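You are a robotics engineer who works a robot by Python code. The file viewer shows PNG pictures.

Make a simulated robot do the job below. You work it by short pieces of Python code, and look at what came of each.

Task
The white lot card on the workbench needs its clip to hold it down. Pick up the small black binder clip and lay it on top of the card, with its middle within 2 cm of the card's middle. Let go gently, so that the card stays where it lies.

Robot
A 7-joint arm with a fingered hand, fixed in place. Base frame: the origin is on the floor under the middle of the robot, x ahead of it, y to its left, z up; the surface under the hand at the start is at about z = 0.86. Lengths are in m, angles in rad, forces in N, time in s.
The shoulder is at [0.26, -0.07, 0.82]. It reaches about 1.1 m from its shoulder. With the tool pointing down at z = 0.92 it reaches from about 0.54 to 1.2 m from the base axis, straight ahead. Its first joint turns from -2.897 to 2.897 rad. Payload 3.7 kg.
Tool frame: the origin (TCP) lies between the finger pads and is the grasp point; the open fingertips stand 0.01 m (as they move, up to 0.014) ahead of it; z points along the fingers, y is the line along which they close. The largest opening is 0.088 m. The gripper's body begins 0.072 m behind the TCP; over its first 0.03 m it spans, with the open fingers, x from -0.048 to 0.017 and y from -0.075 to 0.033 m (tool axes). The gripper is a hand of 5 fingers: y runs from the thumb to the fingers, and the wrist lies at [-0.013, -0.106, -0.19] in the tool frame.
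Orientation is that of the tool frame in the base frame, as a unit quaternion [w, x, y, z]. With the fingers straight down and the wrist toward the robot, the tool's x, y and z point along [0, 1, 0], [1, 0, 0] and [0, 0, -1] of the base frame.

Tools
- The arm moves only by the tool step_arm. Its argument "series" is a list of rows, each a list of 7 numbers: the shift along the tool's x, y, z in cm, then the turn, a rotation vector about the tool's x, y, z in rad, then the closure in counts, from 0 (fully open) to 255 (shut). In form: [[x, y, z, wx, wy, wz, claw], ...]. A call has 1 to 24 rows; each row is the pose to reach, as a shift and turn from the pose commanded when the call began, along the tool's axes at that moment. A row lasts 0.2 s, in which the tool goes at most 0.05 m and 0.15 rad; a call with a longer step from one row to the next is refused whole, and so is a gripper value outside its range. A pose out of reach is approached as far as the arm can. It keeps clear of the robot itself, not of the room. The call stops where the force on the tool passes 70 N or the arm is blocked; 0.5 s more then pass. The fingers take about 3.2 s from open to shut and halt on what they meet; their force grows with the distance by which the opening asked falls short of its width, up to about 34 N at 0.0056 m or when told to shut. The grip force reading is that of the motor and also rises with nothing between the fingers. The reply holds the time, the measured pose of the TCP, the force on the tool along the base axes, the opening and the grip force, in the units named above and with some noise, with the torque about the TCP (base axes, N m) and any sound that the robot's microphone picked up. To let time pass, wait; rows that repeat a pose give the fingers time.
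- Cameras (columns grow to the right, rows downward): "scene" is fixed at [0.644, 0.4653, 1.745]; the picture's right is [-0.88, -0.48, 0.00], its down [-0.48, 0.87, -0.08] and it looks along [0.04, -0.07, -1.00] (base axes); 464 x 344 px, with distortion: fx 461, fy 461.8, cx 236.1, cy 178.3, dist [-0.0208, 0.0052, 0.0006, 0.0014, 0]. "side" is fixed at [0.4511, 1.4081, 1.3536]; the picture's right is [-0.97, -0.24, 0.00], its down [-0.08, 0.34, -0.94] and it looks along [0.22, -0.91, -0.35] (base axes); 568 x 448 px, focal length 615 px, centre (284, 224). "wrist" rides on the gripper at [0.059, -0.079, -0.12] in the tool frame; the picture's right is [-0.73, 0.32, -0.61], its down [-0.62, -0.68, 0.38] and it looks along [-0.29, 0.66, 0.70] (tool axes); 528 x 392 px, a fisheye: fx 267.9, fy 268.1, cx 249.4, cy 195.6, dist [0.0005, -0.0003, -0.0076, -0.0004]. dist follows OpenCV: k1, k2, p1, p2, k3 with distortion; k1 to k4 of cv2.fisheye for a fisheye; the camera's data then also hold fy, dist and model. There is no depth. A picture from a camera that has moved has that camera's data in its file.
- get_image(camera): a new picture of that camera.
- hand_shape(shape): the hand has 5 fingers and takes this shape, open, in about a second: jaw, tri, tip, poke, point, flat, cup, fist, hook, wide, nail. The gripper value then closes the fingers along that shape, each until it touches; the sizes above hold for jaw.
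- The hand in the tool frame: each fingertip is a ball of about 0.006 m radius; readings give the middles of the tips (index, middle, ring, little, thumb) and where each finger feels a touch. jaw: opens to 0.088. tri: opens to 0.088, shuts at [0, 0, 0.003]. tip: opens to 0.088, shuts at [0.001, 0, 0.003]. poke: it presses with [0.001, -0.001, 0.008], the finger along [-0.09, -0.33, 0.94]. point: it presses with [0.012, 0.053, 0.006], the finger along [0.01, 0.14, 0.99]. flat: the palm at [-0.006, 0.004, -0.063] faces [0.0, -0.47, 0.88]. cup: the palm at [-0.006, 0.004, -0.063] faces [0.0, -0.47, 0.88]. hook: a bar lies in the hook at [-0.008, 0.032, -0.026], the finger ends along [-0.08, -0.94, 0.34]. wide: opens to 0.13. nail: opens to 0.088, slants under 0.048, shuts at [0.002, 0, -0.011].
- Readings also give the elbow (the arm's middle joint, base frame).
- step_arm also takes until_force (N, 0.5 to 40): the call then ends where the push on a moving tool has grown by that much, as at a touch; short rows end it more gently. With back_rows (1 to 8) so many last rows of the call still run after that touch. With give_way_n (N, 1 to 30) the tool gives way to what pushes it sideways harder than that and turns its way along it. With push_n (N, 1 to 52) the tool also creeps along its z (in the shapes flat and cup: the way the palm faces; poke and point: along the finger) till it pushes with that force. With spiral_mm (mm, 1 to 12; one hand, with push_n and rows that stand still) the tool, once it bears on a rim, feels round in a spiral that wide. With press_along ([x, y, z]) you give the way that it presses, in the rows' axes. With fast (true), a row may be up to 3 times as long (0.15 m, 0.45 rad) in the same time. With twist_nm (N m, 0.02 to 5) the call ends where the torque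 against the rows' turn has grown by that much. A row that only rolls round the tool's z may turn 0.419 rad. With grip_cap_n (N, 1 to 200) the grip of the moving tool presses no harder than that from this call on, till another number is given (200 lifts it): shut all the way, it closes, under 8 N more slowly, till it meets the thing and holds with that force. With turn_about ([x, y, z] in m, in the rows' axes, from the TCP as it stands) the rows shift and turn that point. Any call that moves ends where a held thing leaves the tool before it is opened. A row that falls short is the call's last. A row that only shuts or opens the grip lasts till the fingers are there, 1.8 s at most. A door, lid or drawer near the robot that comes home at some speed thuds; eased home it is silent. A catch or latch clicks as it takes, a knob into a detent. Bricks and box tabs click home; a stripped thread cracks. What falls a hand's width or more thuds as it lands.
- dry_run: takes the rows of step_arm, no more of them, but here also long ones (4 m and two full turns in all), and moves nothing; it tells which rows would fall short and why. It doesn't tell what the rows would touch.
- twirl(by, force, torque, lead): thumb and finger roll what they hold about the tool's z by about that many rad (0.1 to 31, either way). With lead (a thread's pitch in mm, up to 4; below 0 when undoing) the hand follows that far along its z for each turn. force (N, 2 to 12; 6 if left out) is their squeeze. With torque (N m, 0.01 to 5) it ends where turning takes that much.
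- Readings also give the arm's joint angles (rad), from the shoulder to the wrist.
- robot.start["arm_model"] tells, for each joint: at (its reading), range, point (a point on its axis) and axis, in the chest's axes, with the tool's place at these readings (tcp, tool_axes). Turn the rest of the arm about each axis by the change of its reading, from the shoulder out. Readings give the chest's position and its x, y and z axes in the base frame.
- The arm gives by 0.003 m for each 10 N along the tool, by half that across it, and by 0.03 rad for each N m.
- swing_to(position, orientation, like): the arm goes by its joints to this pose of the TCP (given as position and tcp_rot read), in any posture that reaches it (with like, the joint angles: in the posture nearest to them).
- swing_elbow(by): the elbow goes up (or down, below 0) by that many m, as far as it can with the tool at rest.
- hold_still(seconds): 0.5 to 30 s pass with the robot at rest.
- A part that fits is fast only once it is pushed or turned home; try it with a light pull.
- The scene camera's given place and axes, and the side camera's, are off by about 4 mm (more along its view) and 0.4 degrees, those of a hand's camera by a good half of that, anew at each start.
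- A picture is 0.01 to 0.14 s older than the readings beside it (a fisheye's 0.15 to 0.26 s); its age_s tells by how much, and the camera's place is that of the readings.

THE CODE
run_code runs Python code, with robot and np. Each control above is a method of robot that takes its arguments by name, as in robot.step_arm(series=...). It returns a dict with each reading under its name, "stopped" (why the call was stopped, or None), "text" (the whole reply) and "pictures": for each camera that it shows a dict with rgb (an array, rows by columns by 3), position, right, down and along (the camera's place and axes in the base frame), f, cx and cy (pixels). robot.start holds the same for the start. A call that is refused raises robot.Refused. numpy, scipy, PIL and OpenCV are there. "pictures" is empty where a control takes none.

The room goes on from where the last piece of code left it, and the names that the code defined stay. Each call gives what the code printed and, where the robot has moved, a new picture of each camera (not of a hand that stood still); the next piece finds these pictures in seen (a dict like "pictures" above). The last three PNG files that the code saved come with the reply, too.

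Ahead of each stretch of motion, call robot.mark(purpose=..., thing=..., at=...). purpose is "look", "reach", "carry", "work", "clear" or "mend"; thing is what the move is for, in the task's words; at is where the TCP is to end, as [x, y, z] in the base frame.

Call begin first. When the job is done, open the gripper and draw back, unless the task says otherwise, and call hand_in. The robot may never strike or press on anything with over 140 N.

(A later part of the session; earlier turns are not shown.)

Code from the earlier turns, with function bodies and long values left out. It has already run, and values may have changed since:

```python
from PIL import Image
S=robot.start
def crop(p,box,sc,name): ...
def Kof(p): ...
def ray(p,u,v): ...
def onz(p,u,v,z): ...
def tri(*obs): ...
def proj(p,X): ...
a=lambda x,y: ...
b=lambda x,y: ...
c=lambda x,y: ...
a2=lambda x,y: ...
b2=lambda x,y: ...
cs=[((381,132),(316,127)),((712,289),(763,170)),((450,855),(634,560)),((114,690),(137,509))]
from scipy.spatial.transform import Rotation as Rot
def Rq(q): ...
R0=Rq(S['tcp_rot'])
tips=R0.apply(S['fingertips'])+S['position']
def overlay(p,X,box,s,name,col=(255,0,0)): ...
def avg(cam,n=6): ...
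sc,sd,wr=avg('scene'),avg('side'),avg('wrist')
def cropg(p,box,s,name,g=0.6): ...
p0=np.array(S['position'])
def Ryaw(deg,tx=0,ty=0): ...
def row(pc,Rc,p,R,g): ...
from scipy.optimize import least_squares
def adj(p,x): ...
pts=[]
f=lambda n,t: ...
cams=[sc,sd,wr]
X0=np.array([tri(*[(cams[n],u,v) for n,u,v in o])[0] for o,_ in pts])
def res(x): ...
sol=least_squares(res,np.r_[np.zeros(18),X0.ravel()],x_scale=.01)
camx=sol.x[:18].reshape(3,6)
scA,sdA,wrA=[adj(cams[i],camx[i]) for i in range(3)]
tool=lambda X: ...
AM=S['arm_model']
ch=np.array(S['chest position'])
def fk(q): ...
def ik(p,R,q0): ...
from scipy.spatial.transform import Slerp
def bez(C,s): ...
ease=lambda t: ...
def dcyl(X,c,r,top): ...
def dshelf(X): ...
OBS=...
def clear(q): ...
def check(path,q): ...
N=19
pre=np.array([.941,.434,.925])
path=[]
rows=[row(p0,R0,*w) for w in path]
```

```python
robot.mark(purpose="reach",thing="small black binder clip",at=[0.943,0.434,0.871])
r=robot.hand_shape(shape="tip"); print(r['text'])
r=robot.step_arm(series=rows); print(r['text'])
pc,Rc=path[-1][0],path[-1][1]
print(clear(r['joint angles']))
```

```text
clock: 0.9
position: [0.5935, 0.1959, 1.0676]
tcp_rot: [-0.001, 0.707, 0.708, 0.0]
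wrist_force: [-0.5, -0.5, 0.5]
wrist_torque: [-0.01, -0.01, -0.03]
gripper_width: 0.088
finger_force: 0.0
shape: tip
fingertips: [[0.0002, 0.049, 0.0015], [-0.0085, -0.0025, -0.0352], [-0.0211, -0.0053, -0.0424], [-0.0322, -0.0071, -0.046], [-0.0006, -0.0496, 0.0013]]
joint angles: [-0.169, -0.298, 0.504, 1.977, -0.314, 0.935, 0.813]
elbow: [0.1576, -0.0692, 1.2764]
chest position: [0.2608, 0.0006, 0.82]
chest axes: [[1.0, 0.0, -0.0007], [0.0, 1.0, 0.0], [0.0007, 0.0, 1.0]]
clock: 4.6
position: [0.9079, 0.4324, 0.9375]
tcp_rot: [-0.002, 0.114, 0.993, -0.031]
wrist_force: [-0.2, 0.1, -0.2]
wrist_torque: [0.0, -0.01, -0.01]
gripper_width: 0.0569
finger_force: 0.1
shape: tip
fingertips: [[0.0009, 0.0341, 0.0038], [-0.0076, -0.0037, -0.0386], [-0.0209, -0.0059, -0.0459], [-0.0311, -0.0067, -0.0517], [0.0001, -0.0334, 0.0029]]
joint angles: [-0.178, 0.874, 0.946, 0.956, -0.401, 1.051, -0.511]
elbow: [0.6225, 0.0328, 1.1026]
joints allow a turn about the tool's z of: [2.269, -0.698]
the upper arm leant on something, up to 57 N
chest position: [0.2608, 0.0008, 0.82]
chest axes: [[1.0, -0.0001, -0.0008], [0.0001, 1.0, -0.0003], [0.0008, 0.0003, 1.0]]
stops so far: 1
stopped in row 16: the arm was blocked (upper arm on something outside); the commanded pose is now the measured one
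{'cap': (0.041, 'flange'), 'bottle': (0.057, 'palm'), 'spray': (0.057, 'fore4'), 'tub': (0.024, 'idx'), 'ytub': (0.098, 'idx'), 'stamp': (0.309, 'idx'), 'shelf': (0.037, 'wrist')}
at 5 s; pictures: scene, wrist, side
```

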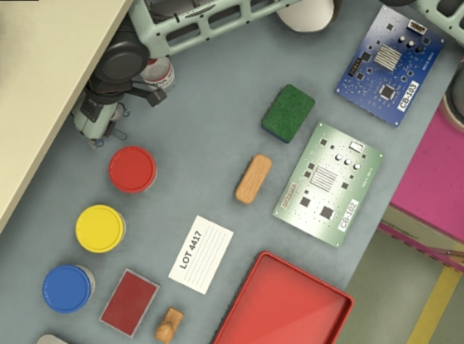

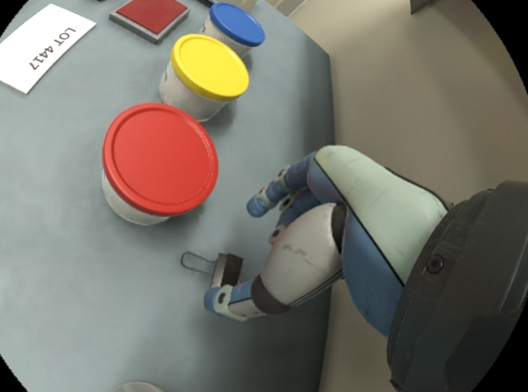

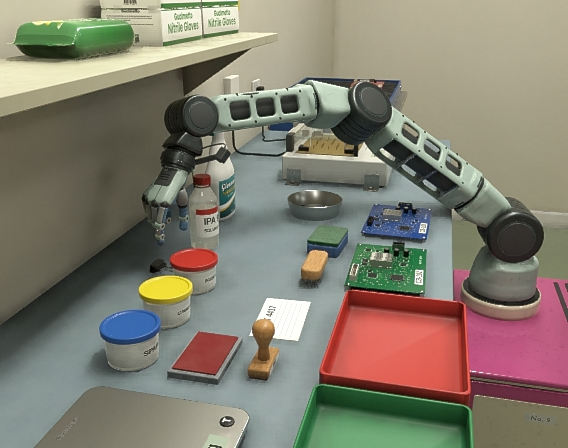

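```python
r1=r; s1=dict(seen)
print('edge scene',onz(scA,352,279,.86),onz(scA,381,222,.86),onz(scA,425,132,.86))
print('edge side',onz(sdA,450.5,141,.86),onz(sdA,452.5,265,.86))
for uv in [(282,181),(387,187),(396,157)]: print('fixture',onz(sdA,*uv,.86))
for uv in [(335,91),(396,127),(444,39),(384,5)]: print('blue pcb',onz(scA,*uv,.87))
q1=np.array(r['joint angles']); p,R,Ps,As=fk(q1); print(p,Ps,As)
line=[Ps[1]+As[2]*s for s in np.linspace(0,.46,24)]
edge=[[.37,y,.86] for y in np.linspace(-.2,.1,7)]
overlay(adj(seen['side'],camx[1]),np.array(line+edge),(330,70,560,290),5,'a.png')
crop(seen['scene'],(300,0,464,140),6,'b.png')
d=np.abs(seen['scene']['rgb'].astype(int)-sc['rgb']).clip(0,85).astype(np.uint8)*3
Image.fromarray(d).resize((928,688)).save('c.png')
```

```text
edge scene [0.3934 0.4653 0.86  ] [0.3936 0.344  0.86  ] [0.3966 0.1486 0.86  ]
edge side [ 0.3979 -0.811   0.86  ] [0.3975 0.2789 0.86  ]
fixture [ 0.855  -0.1865  0.86  ]
fixture [ 0.5662 -0.202   0.86  ]
fixture [ 0.5675 -0.5349  0.86  ]
blue pcb [0.5879 0.1635 0.87  ]
blue pcb [0.4528 0.1702 0.87  ]
blue pcb [ 0.4479 -0.0304  0.87  ]
blue pcb [ 0.5821 -0.0357  0.87  ]
[0.9079 0.4328 0.9398] [[ 0.2603 -0.0693  0.6605]
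 [ 0.2602 -0.0693  0.8205]
 [ 0.3658 -0.0503  0.9104]
 [ 0.6215  0.0302  1.1013]
 [ 0.7239  0.1179  1.1347]
 [ 0.8981  0.3386  1.1358]
 [ 0.9071  0.3762  1.0774]] [[ 0.0007  0.     -1.    ]
 [-0.1771  0.9841 -0.0001]
 [ 0.7543  0.1359  0.6423]
 [-0.6163  0.4835  0.6216]
 [ 0.6198  0.7847  0.0041]
 [-0.7571  0.5965  0.2664]
 [ 0.1283  0.5358 -0.8346]]
at 5 s; pictures: a.png, b.png, c.png
```

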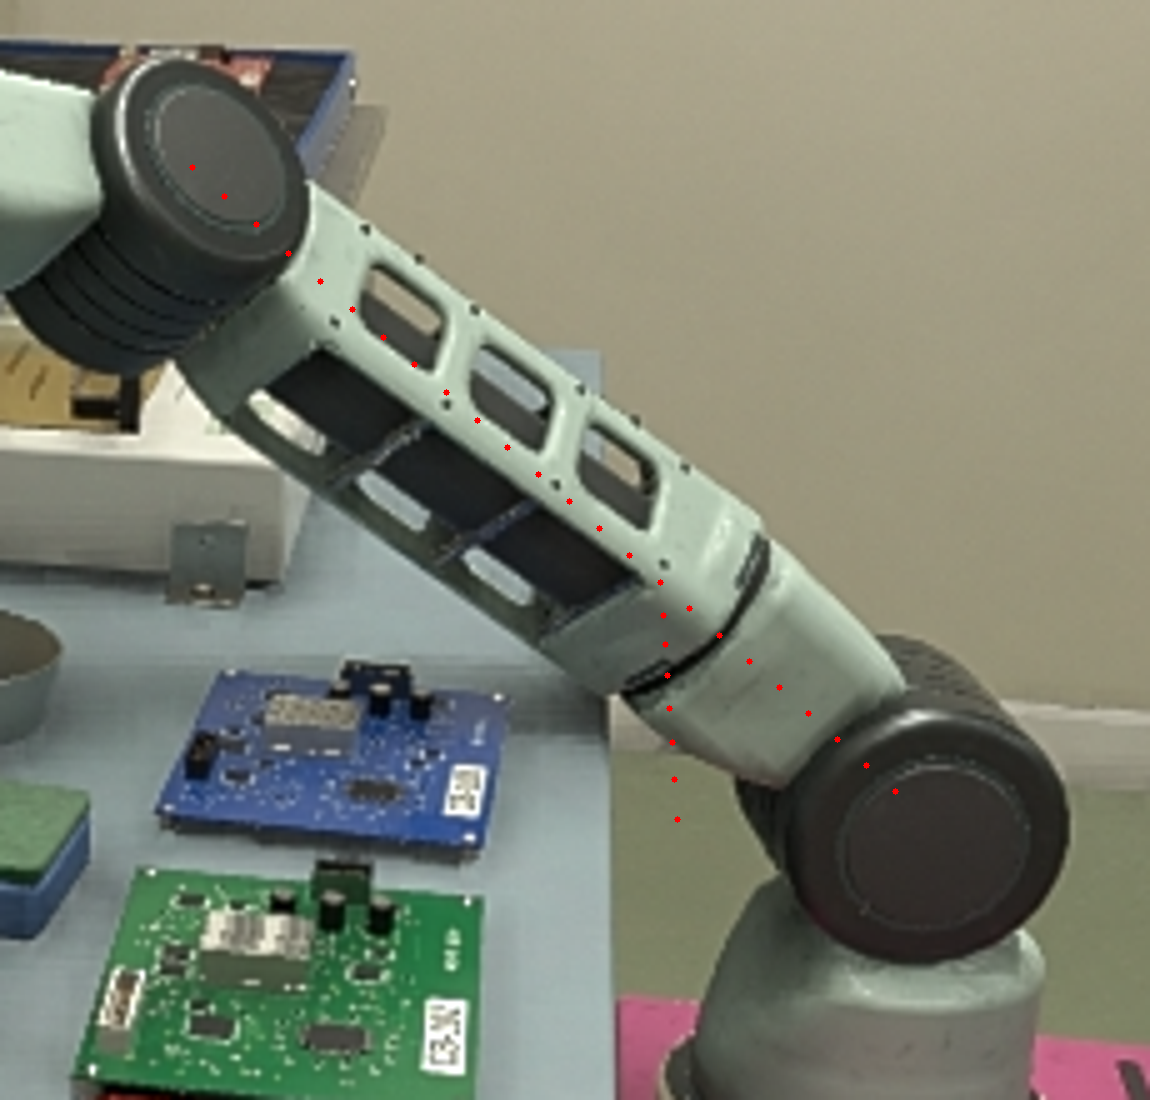

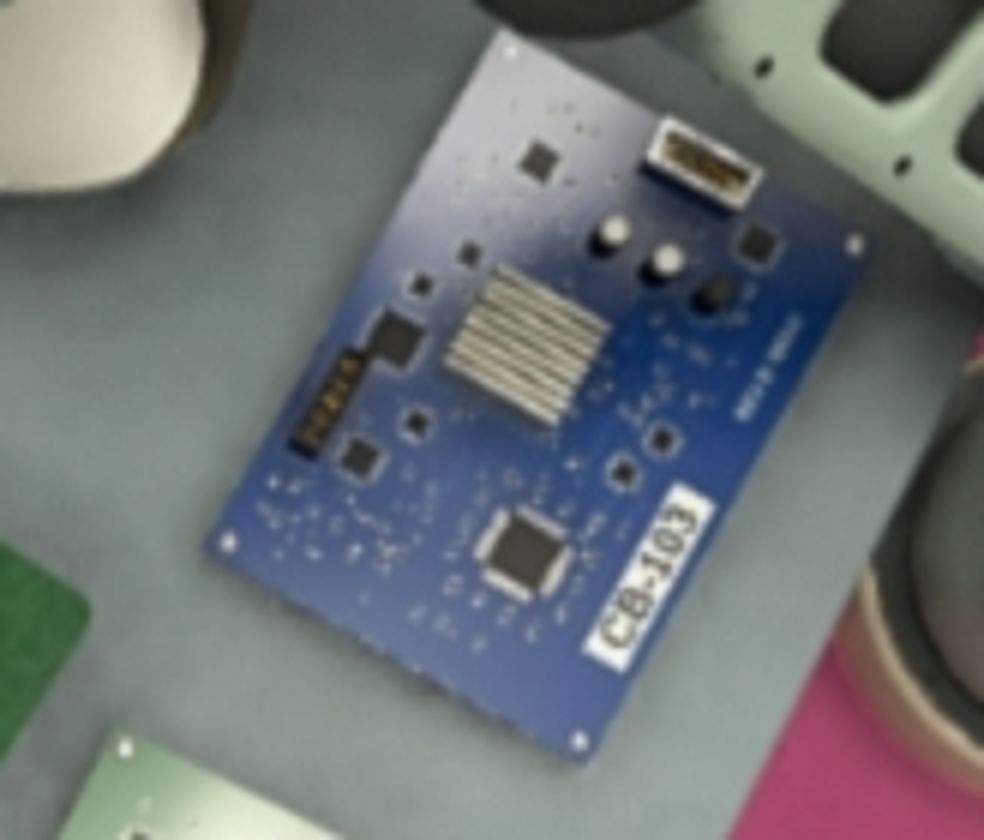

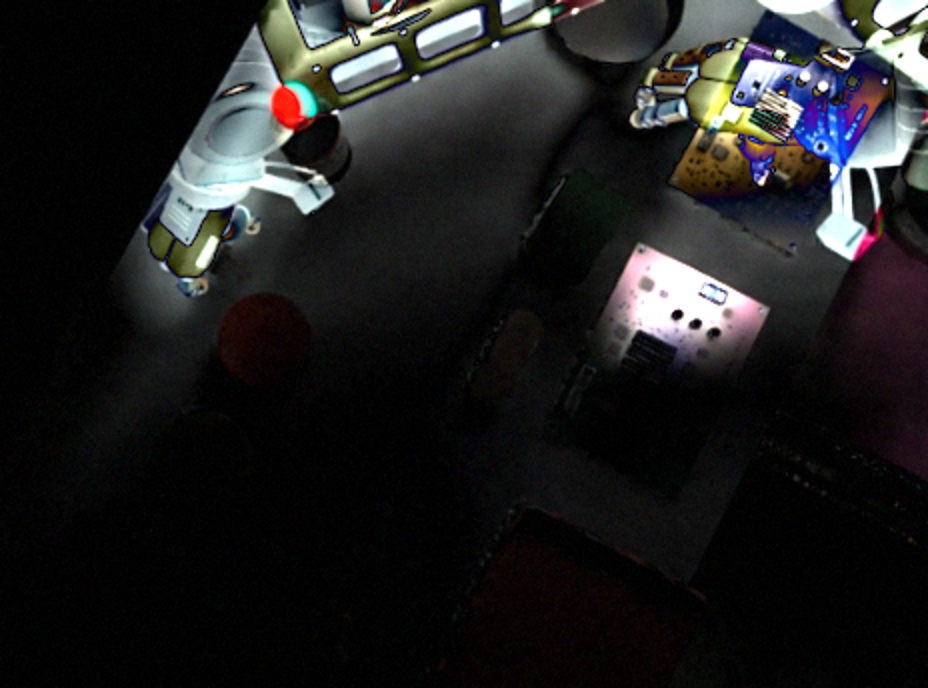

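```python
def edge_d(q):
    _,_,Ps,As=fk(q); d=As[2][[0,2]]; d/=np.linalg.norm(d); e=np.array([.396,.86])-Ps[1][[0,2]]
    return e[0]*d[1]-e[1]*d[0]
D0=edge_d(q1); print(D0)
def ik3(p,R,q0,q3):
    def r_(q):
        a,b,_,_=fk(q); return np.r_[(a-p)*10,(b*R.inv()).as_rotvec()*3,(q[2]-q3),(q-q0)*.002]
    return least_squares(r_,q0).x
G=np.array([.943,.434,.873])
for yaw,tx,ty in [(89,4,0),(89,4,-10),(89,4,-20),(82,4,-10),(82,6,-5)]:
    q=q1.copy(); print(yaw,tx,ty)
    for q3 in (.6,.3,0,-.3,-.6):
        q=ik3(G,Ryaw(yaw,tx,ty),q,q3); cl=clear(q)
        print('  ',q.round(2),'edge %.4f'%(edge_d(q)-D0),'elbow',fk(q)[2][3].round(3),cl['cap'],cl['bottle'],cl['tub'])
w1=avg('wrist',4)
cropg(w1,(170,225,270,325),10,'a.png')
```

```text
0.05797033296196481
89 4 0
   [-0.32  0.95  0.6   0.8  -0.02  1.12 -0.94] edge -0.0080 elbow [0.633 0.078 1.063] (0.013, 'wrist') (0.021, 'cam') (0.041, 'idx')
   [-0.42  0.91  0.3   0.8   0.26  1.14 -1.06] edge -0.0000 elbow [0.614 0.103 1.075] (0.013, 'wrist') (0.021, 'cam') (0.041, 'idx')
   [-0.53  0.9   0.    0.8   0.53  1.17 -1.16] edge 0.0055 elbow [0.596 0.13  1.079] (0.013, 'wrist') (0.021, 'cam') (0.041, 'idx')
   [-0.65  0.91 -0.3   0.8   0.78  1.24 -1.24] edge 0.0085 elbow [0.581 0.158 1.075] (0.013, 'wrist') (0.021, 'cam') (0.041, 'idx')
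   [-0.75  0.95 -0.6   0.8   1.04  1.32 -1.31] edge 0.0087 elbow [0.568 0.187 1.063] (0.013, 'wrist') (0.021, 'cam') (0.041, 'idx')
89 4 -10
   [-0.29  0.87  0.6   0.98 -0.09  0.91 -0.98] edge 0.0028 elbow [0.615 0.062 1.097] (0.001, 'wrist') (0.018, 'flange') (0.038, 'palm')
   [-0.42  0.82  0.3   0.98  0.21  0.92 -1.13] edge 0.0116 elbow [0.591 0.092 1.11 ] (0.001, 'wrist') (0.018, 'flange') (0.038, 'palm')
   [-0.56  0.8   0.    0.98  0.49  0.96 -1.26] edge 0.0178 elbow [0.57  0.124 1.114] (0.001, 'wrist') (0.018, 'flange') (0.038, 'palm')
   [-0.69  0.82 -0.3   0.98  0.75  1.02 -1.37] edge 0.0219 elbow [0.551 0.157 1.11 ] (0.001, 'wrist') (0.018, 'flange') (0.038, 'palm')
   [-0.82  0.87 -0.6   0.98  1.    1.11 -1.46] edge 0.0235 elbow [0.534 0.191 1.097] (0.001, 'wrist') (0.018, 'flange') (0.038, 'palm')
89 4 -20
   [-0.28  0.8   0.6   1.13 -0.18  0.71 -0.99] edge 0.0112 elbow [0.598 0.051 1.122] (-0.006, 'wrist') (0.012, 'flange') (0.028, 'palm')
   [-0.42  0.75  0.3   1.13  0.15  0.71 -1.19] edge 0.0204 elbow [0.571 0.084 1.136] (-0.006, 'wrist') (0.012, 'flange') (0.028, 'palm')
   [-0.58  0.73  0.    1.13  0.46  0.74 -1.36] edge 0.0270 elbow [0.547 0.118 1.14 ] (-0.006, 'wrist') (0.012, 'flange') (0.028, 'palm')
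   [-0.74  0.75 -0.3   1.13  0.74  0.81 -1.5 ] edge 0.0318 elbow [0.525 0.154 1.136] (-0.006, 'wrist') (0.012, 'flange') (0.028, 'palm')
   [-0.88  0.8  -0.6   1.13  0.99  0.91 -1.61] edge 0.0345 elbow [0.505 0.192 1.122] (-0.006, 'wrist') (0.012, 'flange') (0.028, 'palm')
82 4 -10
   [-0.29  0.84  0.6   1.02 -0.16  0.85 -0.82] edge 0.0055 elbow [0.609 0.06  1.105] (0.001, 'wrist') (0.018, 'flange') (0.037, 'palm')
   [-0.42  0.8   0.3   1.02  0.15  0.85 -0.98] edge 0.0144 elbow [0.585 0.091 1.118] (0.001, 'wrist') (0.018, 'flange') (0.037, 'palm')
   [-0.57  0.78  0.    1.02  0.43  0.88 -1.13] edge 0.0209 elbow [0.562 0.123 1.122] (0.001, 'wrist') (0.018, 'flange') (0.037, 'palm')
   [-0.71  0.8  -0.3   1.02  0.7   0.94 -1.25] edge 0.0252 elbow [0.542 0.157 1.118] (0.001, 'wrist') (0.018, 'flange') (0.037, 'palm')
   [-0.84  0.84 -0.6   1.02  0.96  1.03 -1.35] edge 0.0272 elbow [0.525 0.193 1.105] (0.001, 'wrist') (0.018, 'flange') (0.037, 'palm')
82 6 -5
   [-0.31  0.89  0.6   0.91 -0.14  0.98 -0.8 ] edge -0.0002 elbow [0.619 0.071 1.087] (0.01, 'wrist') (0.025, 'flange') (0.042, 'palm')
   [-0.43  0.85  0.3   0.91  0.15  0.98 -0.93] edge 0.0084 elbow [0.596 0.099 1.099] (0.01, 'wrist') (0.025, 'flange') (0.042, 'palm')
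   [-0.56  0.83  0.    0.91  0.42  1.02 -1.06] edge 0.0146 elbow [0.576 0.129 1.103] (0.01, 'wrist') (0.025, 'flange') (0.042, 'palm')
   [-0.69  0.85 -0.3   0.91  0.69  1.07 -1.17] edge 0.0184 elbow [0.558 0.161 1.099] (0.01, 'wrist') (0.025, 'flange') (0.042, 'palm')
   [-0.81  0.89 -0.6   0.91  0.94  1.16 -1.25] edge 0.0197 elbow [0.542 0.193 1.087] (0.01, 'wrist') (0.025, 'flange') (0.042, 'palm')
at 5 s; pictures: a.png
```

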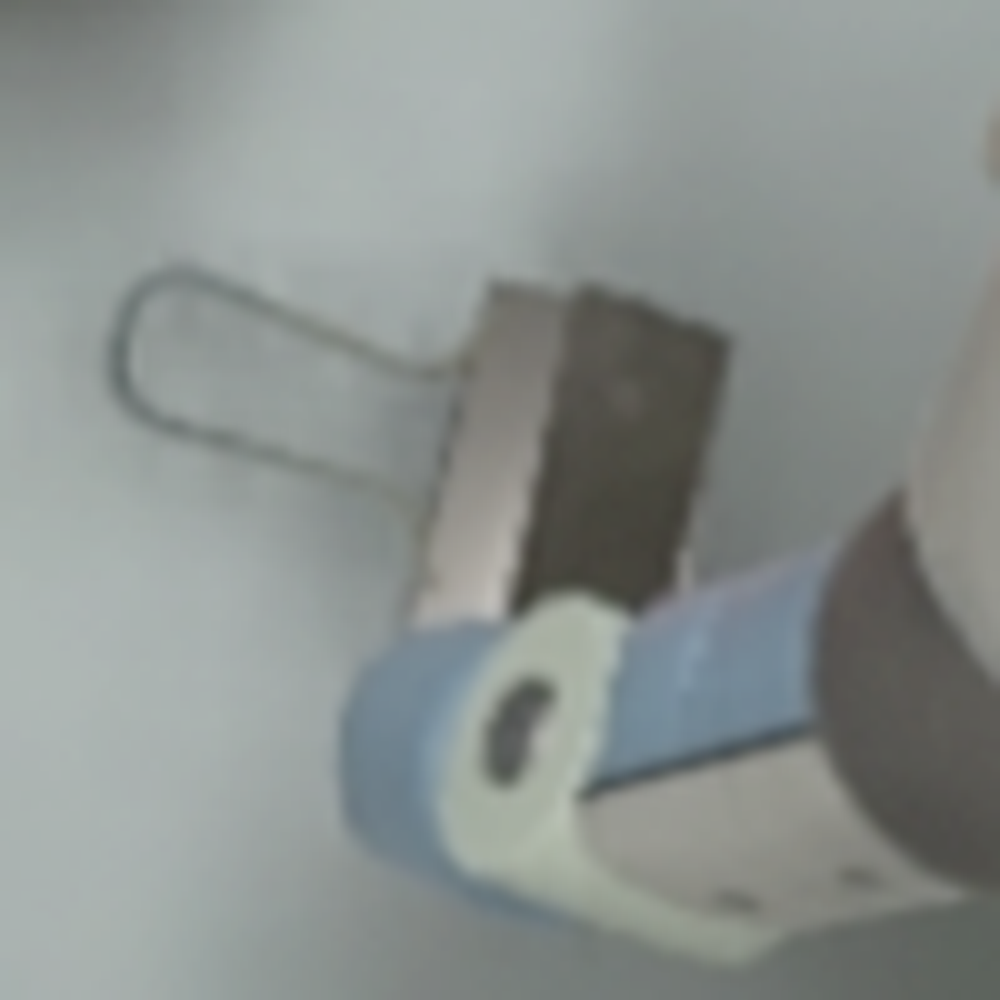

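```python
w=lambda x,y:(w1,170+x/10-.5,225+y/10-.5)
aA=lambda x,y:(scA,)+a(x,y)[1:]; bA=lambda x,y:(sdA,)+b(x,y)[1:]; cA=lambda x,y:(wrA,)+c(x,y)[1:]
print('back top +y',tri(w(733,335),aA(130,268),bA(150,303),cA(455,245)),onz(*w(733,335),.8745))
print('back top mid',onz(*w(672,580),.8745))
print('box front',onz(*w(580,283),.8745),onz(*w(512,610),.8745))
print('front +y',tri(w(487,281),aA(228,325),cA(365,325)),onz(*w(487,281),.867),onz(*w(412,620),.867))
print('loop',tri(w(115,350),aA(410,339),cA(305,462)),onz(*w(115,350),.862))
print('card',[onz(w1,*uv,.8605) for uv in [(26,93),(96,23),(40,-0)]])
R1=Rq(r1['tcp_rot']);t1=R1.apply(r1['fingertips'])+r1['position']
overlay(w1,t1,(170,150,330,330),5,'c.png')
def cylpts(c,ax,r,h0,h1,n=3):
    u=np.cross(ax,[.3,.2,1]);u/=np.linalg.norm(u);v=np.cross(ax,u)
    return np.array([c+ax*h+r*(np.cos(t)*u+np.sin(t)*v) for h in np.linspace(h0,h1,n) for t in np.linspace(0,2*np.pi,28,endpoint=False)])
def armpts(q,n=2):
    _,R,Ps,As=fk(q)
    return {'w':cylpts(Ps[5],As[5],.042,-.048,.048,n),'l6':cylpts(Ps[5],As[6],.04,.05,.115,n),'f':cylpts(Ps[5],As[4],.04,-.25,-.05,n)}
X=np.vstack(list(armpts(q1).values()))
overlay(adj(s1['side'],camx[1]),X,(130,70,330,260),5,'a.png');overlay(adj(s1['scene'],camx[0]),X,(60,0,260,160),5,'b.png')
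for yaw,tx,ty in [(89,4,0),(87,6,-5),(87,5,-4),(87,7,-8)]:
  for q3 in (.15,0):
    q=ik3(G,Ryaw(yaw,tx,ty),q1,q3)
    print(yaw,tx,ty,q3,round(edge_d(q)-D0,4),{k:round(min(min(OBS['cap'](x),OBS['bottle'](x)) for x in v),4) for k,v in armpts(q,15).items()},clear(q)['bottle'])
```

```text
back top +y (array([0.95  , 0.4497, 0.8744]), [0.0011, 0.0008, 0.0003, 0.0006]) [0.9486 0.4496 0.8745]
back top mid [0.9479 0.4271 0.8745]
box front [0.9329 0.4485 0.8745] [0.9338 0.42   0.8745]
front +y (array([0.931 , 0.4495, 0.8643]), [0.0014, 0.001, 0.0005]) [0.9282 0.4482 0.867 ] [0.9291 0.4181 0.867 ]
loop (array([0.9016, 0.434 , 0.8584]), [0.0015, 0.0012, 0.0007]) [0.8999 0.4315 0.862 ]
card [array([0.7093, 0.4977, 0.8605]), array([0.7017, 0.6247, 0.8605]), array([0.6074, 0.6182, 0.8605])]
89 4 0 0.15 0.003 {'w': np.float64(0.0255), 'l6': np.float64(0.0343), 'f': np.float64(0.026)} (0.021, 'cam')
89 4 0 0 0.0055 {'w': np.float64(0.0234), 'l6': np.float64(0.0343), 'f': np.float64(0.0262)} (0.021, 'cam')
87 6 -5 0.15 0.0093 {'w': np.float64(0.018), 'l6': np.float64(0.0325), 'f': np.float64(0.0315)} (0.026, 'flange')
87 6 -5 0 0.012 {'w': np.float64(0.0163), 'l6': np.float64(0.0325), 'f': np.float64(0.032)} (0.026, 'flange')
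87 5 -4 0.15 0.0088 {'w': np.float64(0.0174), 'l6': np.float64(0.0312), 'f': np.float64(0.0299)} (0.025, 'flange')
87 5 -4 0 0.0114 {'w': np.float64(0.0155), 'l6': np.float64(0.0312), 'f': np.float64(0.0301)} (0.025, 'flange')
87 7 -8 0.15 0.0122 {'w': np.float64(0.0159), 'l6': np.float64(0.0323), 'f': np.float64(0.0343)} (0.027, 'flange')
87 7 -8 0 0.0149 {'w': np.float64(0.0147), 'l6': np.float64(0.0323), 'f': np.float64(0.0349)} (0.027, 'flange')
at 5 s; pictures: c.png, a.png, b.png
```

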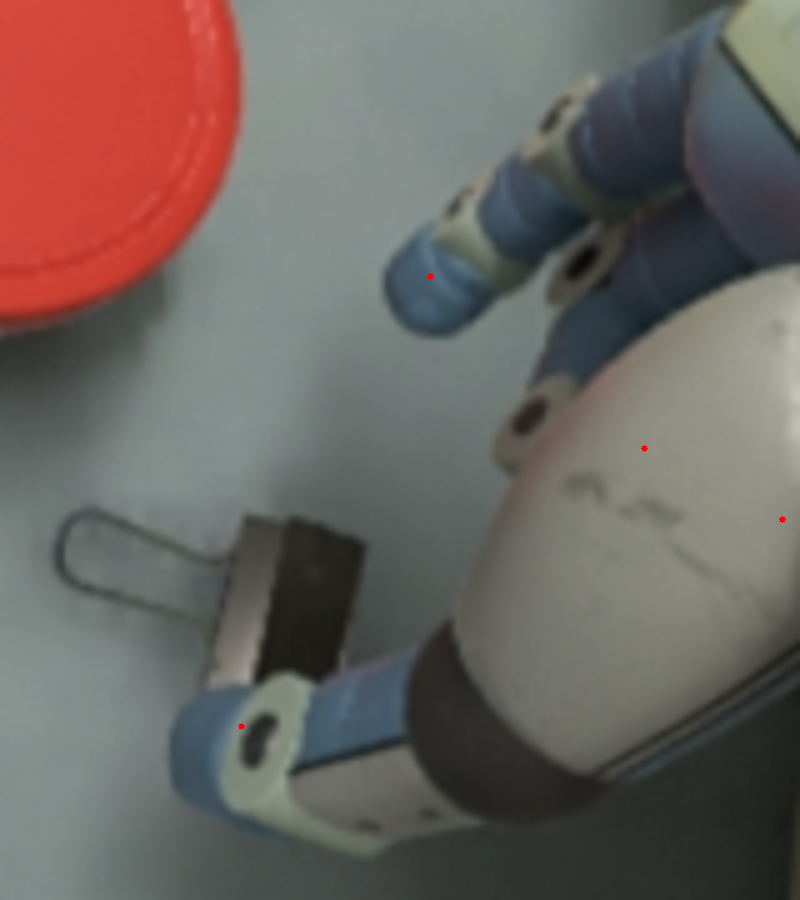

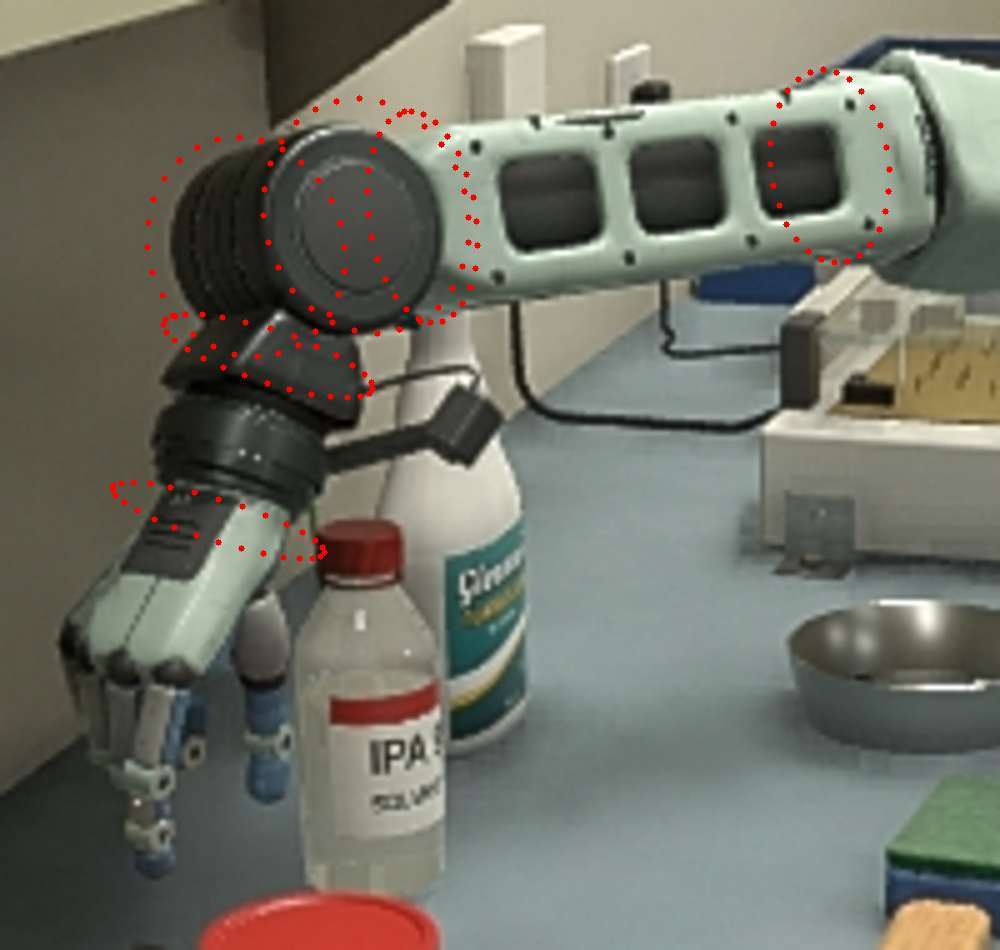

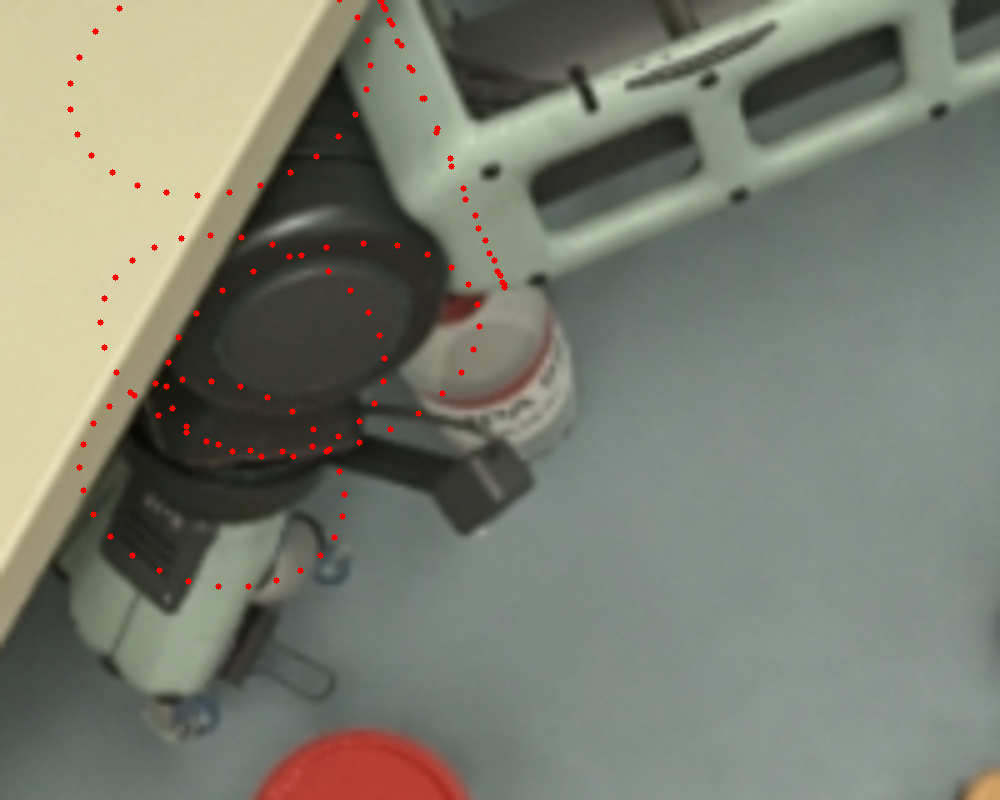

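```python
pf,Rf,_,_=fk(q1); q=q1.copy()
for q3 in (.7,.5,.3,.15,0):
    q=ik3(pf,Rf,q,q3); print(q3,fk(q)[2][3],round(edge_d(q)-D0,4),clear(q)['shelf'])
by=float(fk(q)[2][3][2]-fk(q1)[2][3][2]); print(by)
robot.mark(purpose="mend",thing="upper arm off the workbench edge",at=list(r1['position']))
r=robot.swing_elbow(by=round(by+0.002,3)); print(r['text'])
q2=np.array(r['joint angles']); print(edge_d(q2)-D0)
```

```text
0.7 [0.5998 0.0495 1.1202] 0.0097 (0.037, 'wrist')
0.5 [0.5835 0.067  1.1307] 0.016 (0.037, 'wrist')
0.3 [0.5683 0.0855 1.1373] 0.0211 (0.037, 'wrist')
0.15 [0.5578 0.0999 1.14  ] 0.0243 (0.037, 'wrist')
0 [0.5479 0.1147 1.1409] 0.0269 (0.037, 'wrist')
0.039627785972426555
clock: 6.1
position: [0.9083, 0.4324, 0.9373]
tcp_rot: [-0.001, 0.115, 0.993, -0.032]
wrist_force: [-0.9, -0.4, 0.1]
wrist_torque: [0.0, 0.01, 0.03]
gripper_width: 0.0569
finger_force: 0.1
shape: tip
fingertips: [[0.0009, 0.0341, 0.0038], [-0.0076, -0.0037, -0.0386], [-0.0209, -0.0059, -0.0459], [-0.0311, -0.0067, -0.0517], [0.0001, -0.0334, 0.0029]]
joint angles: [-0.459, 0.737, 0.234, 0.958, 0.26, 1.03, -0.827]
elbow: [0.5608, 0.0903, 1.1388]
the upper arm leant on something, up to 24 N
chest position: [0.2613, 0.0009, 0.8198]
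chest axes: [[1.0, -0.0002, -0.0013], [0.0002, 1.0, -0.0004], [0.0013, 0.0004, 1.0]]
stops so far: 1
0.022526638732201648
at 6 s; pictures: scene, wrist, side
```

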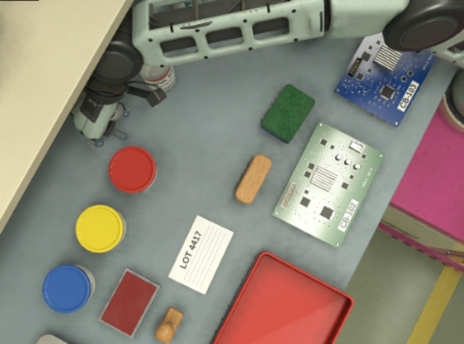

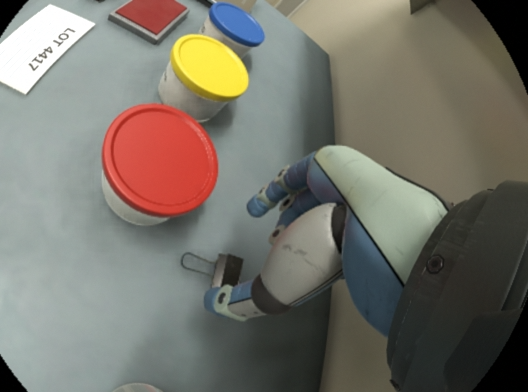

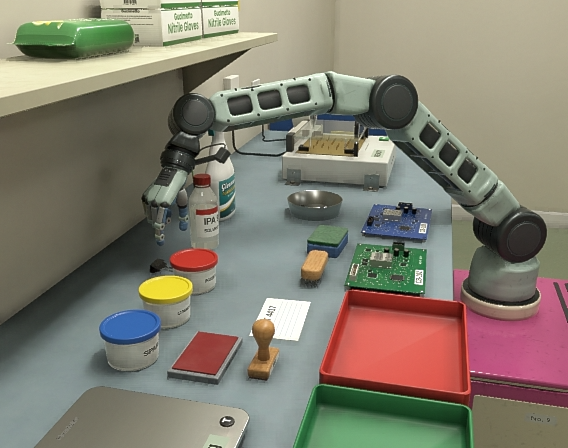

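```python
pc=(np.array(r['position'])+r1['position'])/2; Rc=Rq(r['tcp_rot'])
off=fk(q2)[0]-np.array(r['position']); print('fk offset',off)
G=np.array([.9415,.4337,.8735])
def check2(path,q):
    w={};q=np.array(q)
    for p,R,g in path:
        q=ik(p+off,R,q)
        c=clear(q); v={k:c[k][0] for k in('bottle','tub','ytub','shelf','spray','stamp')}; v['edge']=round(float(edge_d(q)-D0),4)
        v.update({k:round(float(min(OBS['cap'](x) for x in X)),4) for k,X in armpts(q,12).items()})
        for k in v:w[k]=min(w.get(k,9),v[k])
    return w,q
def mk(C,Ra,Rb,g0,g1,N,rs=1.):
    sl=Slerp([0,1],Rot.concatenate([Ra,Rb]))
    return [(bez(C,ease(i/N)),sl(ease(min(1,rs*i/N))),round(g0+(g1-g0)*min(1,rs*i/N))) for i in range(1,N+1)]
for o in [(88,5,-6),(87,6,-9),(87,5,-12),(88,6,-14)]:
    print(o,check2(mk([pc,[.9415,.4337,.93],[.9415,.4337,.91],G],Rc,Ryaw(*o),95,112,8),q2))
```

```text
fk offset [-0.0001 -0.      0.0016]
(88, 5, -6) ({'bottle': 0.024, 'tub': 0.025, 'ytub': 0.1, 'shelf': 0.039, 'spray': 0.075, 'stamp': 0.312, 'edge': 0.0085, 'w': 0.0162, 'l6': 0.0288, 'f': 0.0322}, array([-0.4332,  0.8477,  0.2793,  0.907 ,  0.2229,  1.0106, -1.0779]))
(87, 6, -9) ({'bottle': 0.024, 'tub': 0.025, 'ytub': 0.1, 'shelf': 0.039, 'spray': 0.082, 'stamp': 0.312, 'edge': 0.0121, 'w': 0.0147, 'l6': 0.0285, 'f': 0.0352}, array([-0.4487,  0.8226,  0.2594,  0.9496,  0.1949,  0.9548, -1.0712]))
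(87, 5, -12) ({'bottle': 0.019, 'tub': 0.025, 'ytub': 0.1, 'shelf': 0.039, 'spray': 0.084, 'stamp': 0.312, 'edge': 0.0153, 'w': 0.008, 'l6': 0.0247, 'f': 0.0364}, array([-0.4421,  0.7942,  0.2663,  1.0113,  0.1914,  0.875 , -1.0997]))
(88, 6, -14) ({'bottle': 0.021, 'tub': 0.025, 'ytub': 0.1, 'shelf': 0.039, 'spray': 0.086, 'stamp': 0.312, 'edge': 0.016, 'w': 0.0091, 'l6': 0.0256, 'f': 0.0392}, array([-0.45  ,  0.7864,  0.2606,  1.0238,  0.1706,  0.8589, -1.1188]))
at 6 s; pictures: none, as the robot has not moved
```

```python
RG=Ryaw(88,5.5,-9)
def go(path,**kw):
    global pc,Rc
    r=robot.step_arm(series=[row(pc,Rc,*w) for w in path],**kw); print(r['text'])
    if r['stopped']: pc,Rc=np.array(r['position']),Rq(r['tcp_rot'])
    else: pc,Rc=np.array(path[-1][0]),path[-1][1]
    print('edge',edge_d(np.array(r['joint angles']))-D0); print('tips',(Rq(r['tcp_rot']).apply(r['fingertips'])+r['position'])[[0,4]])
    return r
robot.mark(purpose="reach",thing="small black binder clip",at=list(G))
r=go(mk([pc,[.935,.4337,.93],[.9415,.4337,.915],[.9415,.4337,.893]],Rc,RG,95,112,7))
w2=avg('wrist',4)
box=np.array([[x,y,z] for x in(.9335,.9495) for y in(.418,.4495) for z in(.86,.8745)])
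overlay(w2,box,(190,180,310,310),8,'a.png')
crop(robot.get_image(camera='side')['pictures']['side'],(120,110,260,300),5,'b.png')
```

```text
clock: 8.4
position: [0.9406, 0.434, 0.8944]
tcp_rot: [0.076, 0.012, 0.996, -0.048]
wrist_force: [1.1, -0.5, -0.4]
wrist_torque: [0.01, 0.03, 0.02]
gripper_width: 0.0486
finger_force: 0.0
shape: tip
fingertips: [[-0.0001, 0.0302, 0.0036], [-0.0069, -0.0027, -0.0386], [-0.0209, -0.0059, -0.0459], [-0.0294, -0.0071, -0.0525], [0.0009, -0.0309, 0.0036]]
joint angles: [-0.442, 0.817, 0.276, 0.911, 0.195, 1.0, -1.079]
elbow: [0.589, 0.0981, 1.1104]
joints allow a turn about the tool's z of: [2.618, -0.524]
chest position: [0.2613, 0.001, 0.8198]
chest axes: [[1.0, 0.0, -0.0013], [0.0, 1.0, -0.0004], [0.0013, 0.0004, 1.0]]
stops so far: 1
edge 0.012548692015597149
tips [[0.9422 0.4637 0.888 ]
 [0.9393 0.4029 0.8936]]
at 8 s; pictures: scene, wrist, side, a.png, b.png
```

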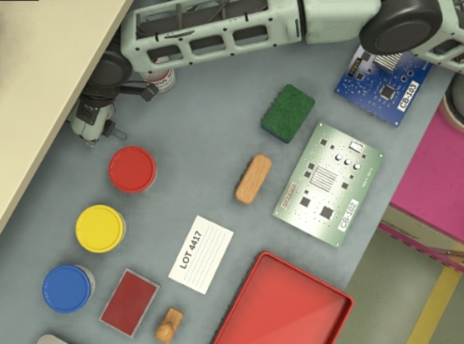

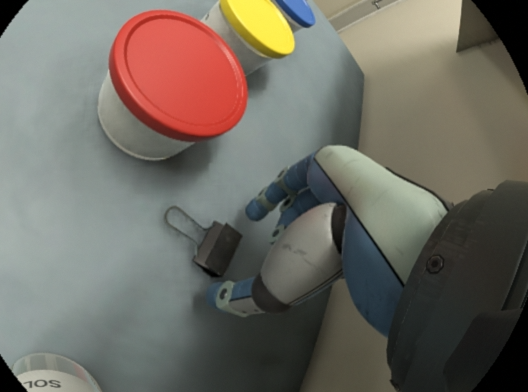

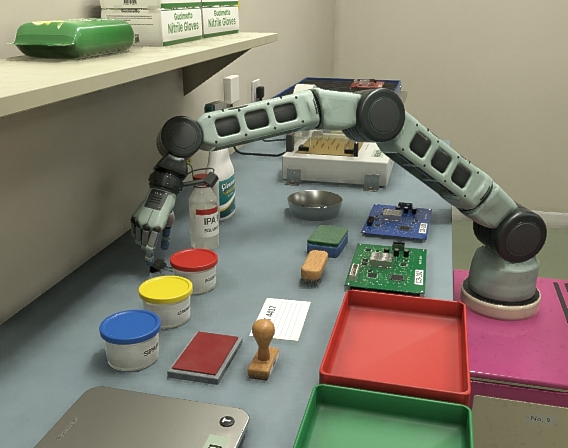

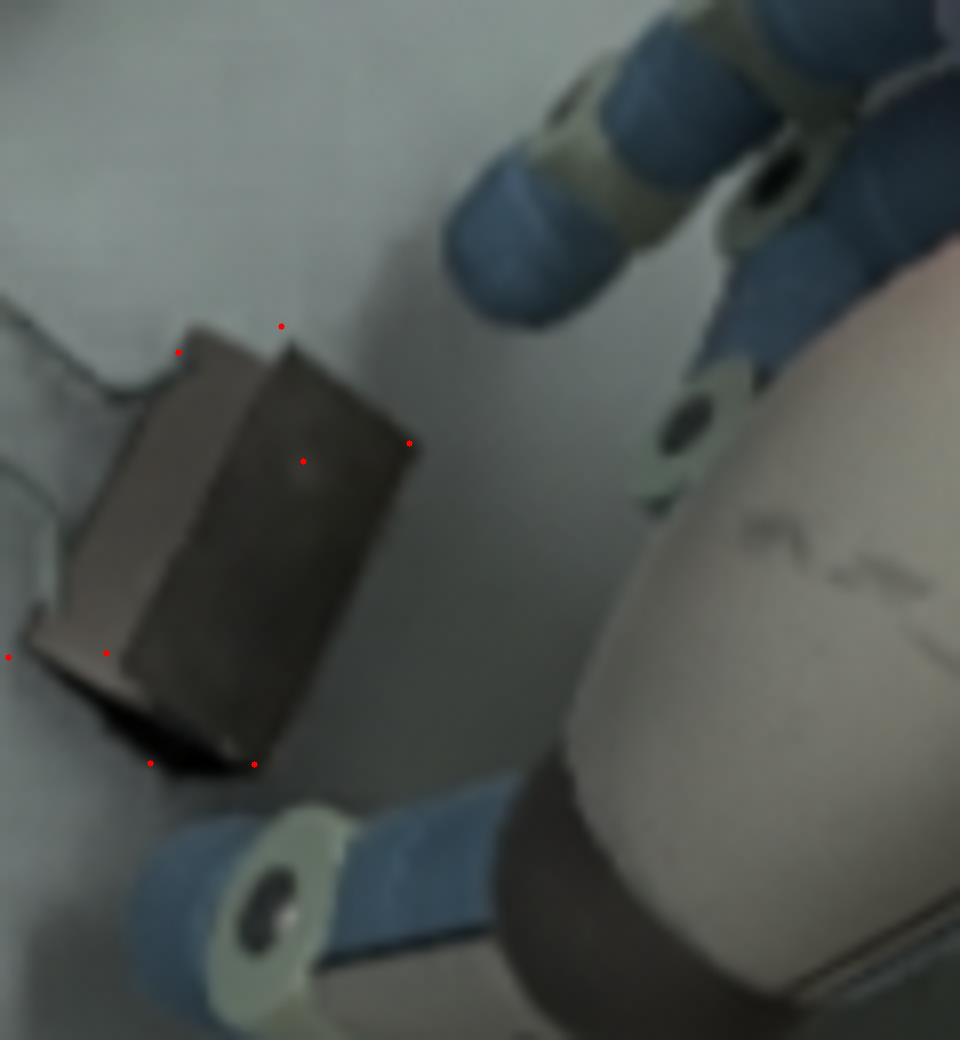

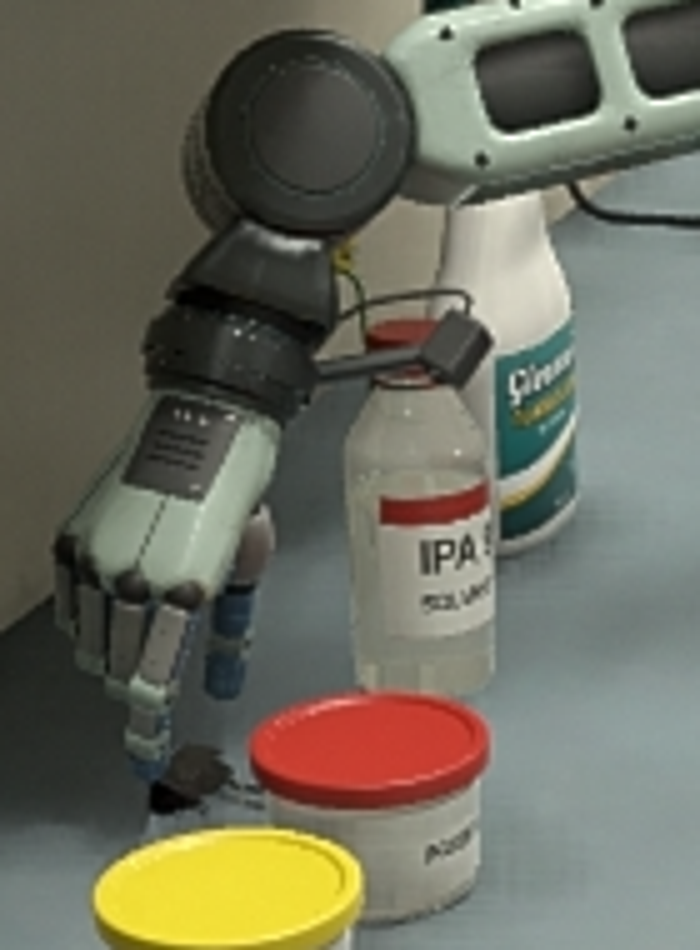

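```python
v=lambda x,y:(w2,190+x/8-.5,180+y/8-.5)
print(tri(v(424,447),aA(130,268),bA(150,303),w(733,335)),tri(v(262,772),aA(210,128),bA(225,235)))
G=np.array([.9428,.4337,.8725])
pth=[(pc+(G-pc)*s,RG,112) for s in(.25,.5,.72,.9,1)]
ck=check2(pth,r['joint angles'])[0];print(ck)
assert ck['edge']>.006 and ck['w']>.008
r=go(pth,until_force=3)
if not r['stopped']:
    r=go([(pc,Rc,255)],grip_cap_n=8)
w3=avg('wrist',3); cropg(w3,(190,180,310,330),7,'a.png')
cropg(robot.get_image(camera='side')['pictures']['side'],(125,220,205,290),10,'b.png')
```

```text
(array([0.9501, 0.4497, 0.8743]), [0.0008, 0.0008, 0.0002, 0.0012]) (array([0.9502, 0.4181, 0.8745]), [0.0003, 0.0005, 0.0006])
{'bottle': 0.023, 'tub': 0.039, 'ytub': 0.109, 'shelf': 0.085, 'spray': 0.081, 'stamp': 0.329, 'edge': 0.011, 'w': 0.0129, 'l6': 0.0279, 'f': 0.0332}
clock: 9.9
position: [0.9424, 0.432, 0.8738]
tcp_rot: [0.075, 0.013, 0.996, -0.048]
wrist_force: [-0.1, 0.0, 0.6]
wrist_torque: [-0.01, 0.03, 0.02]
gripper_width: 0.0486
finger_force: 0.0
shape: tip
fingertips: [[-0.0001, 0.0302, 0.0036], [-0.0069, -0.0027, -0.0386], [-0.0209, -0.0059, -0.0459], [-0.0294, -0.0071, -0.0525], [0.0009, -0.0309, 0.0036]]
joint angles: [-0.436, 0.826, 0.281, 0.948, 0.199, 0.96, -1.093]
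elbow: [0.5902, 0.0965, 1.1082]
joints allow a turn about the tool's z of: [2.618, -0.524]
chest position: [0.2613, 0.001, 0.8198]
chest axes: [[1.0, 0.0, -0.0014], [0.0, 1.0, -0.0005], [0.0014, 0.0005, 1.0]]
stops so far: 1
edge 0.011266363578982252
tips [[0.944  0.4617 0.8674]
 [0.941  0.4009 0.873 ]]
clock: 11.6
position: [0.9424, 0.4321, 0.8738]
tcp_rot: [0.075, 0.013, 0.996, -0.048]
wrist_force: [-0.1, -0.3, 0.7]
mean force: [0.08, 0.08, -0.06]
wrist_torque: [0.03, 0.0, 0.02]
gripper_width: 0.0261
finger_force: 8.0
shape: tip
fingertips: [[0.0, 0.0192, 0.0042], [-0.0073, -0.003, -0.0442], [-0.0207, -0.006, -0.0501], [-0.0299, -0.0074, -0.0546], [-0.0008, -0.0212, 0.0031]]
touch: [[0.0, 0.015, 0.0037], -, -, -, [0.0003, -0.0165, 0.0019]]
joint angles: [-0.436, 0.826, 0.281, 0.948, 0.199, 0.96, -1.093]
elbow: [0.5902, 0.0965, 1.1082]
joints allow a turn about the tool's z of: [2.618, -0.524]
chest position: [0.2613, 0.001, 0.8198]
chest axes: [[1.0, 0.0, -0.0013], [0.0, 1.0, -0.0005], [0.0013, 0.0005, 1.0]]
stops so far: 1
edge 0.011266363578982252
tips [[0.9437 0.4508 0.8679]
 [0.9429 0.4107 0.8729]]
at 12 s; pictures: scene, wrist, side, a.png, b.png
```

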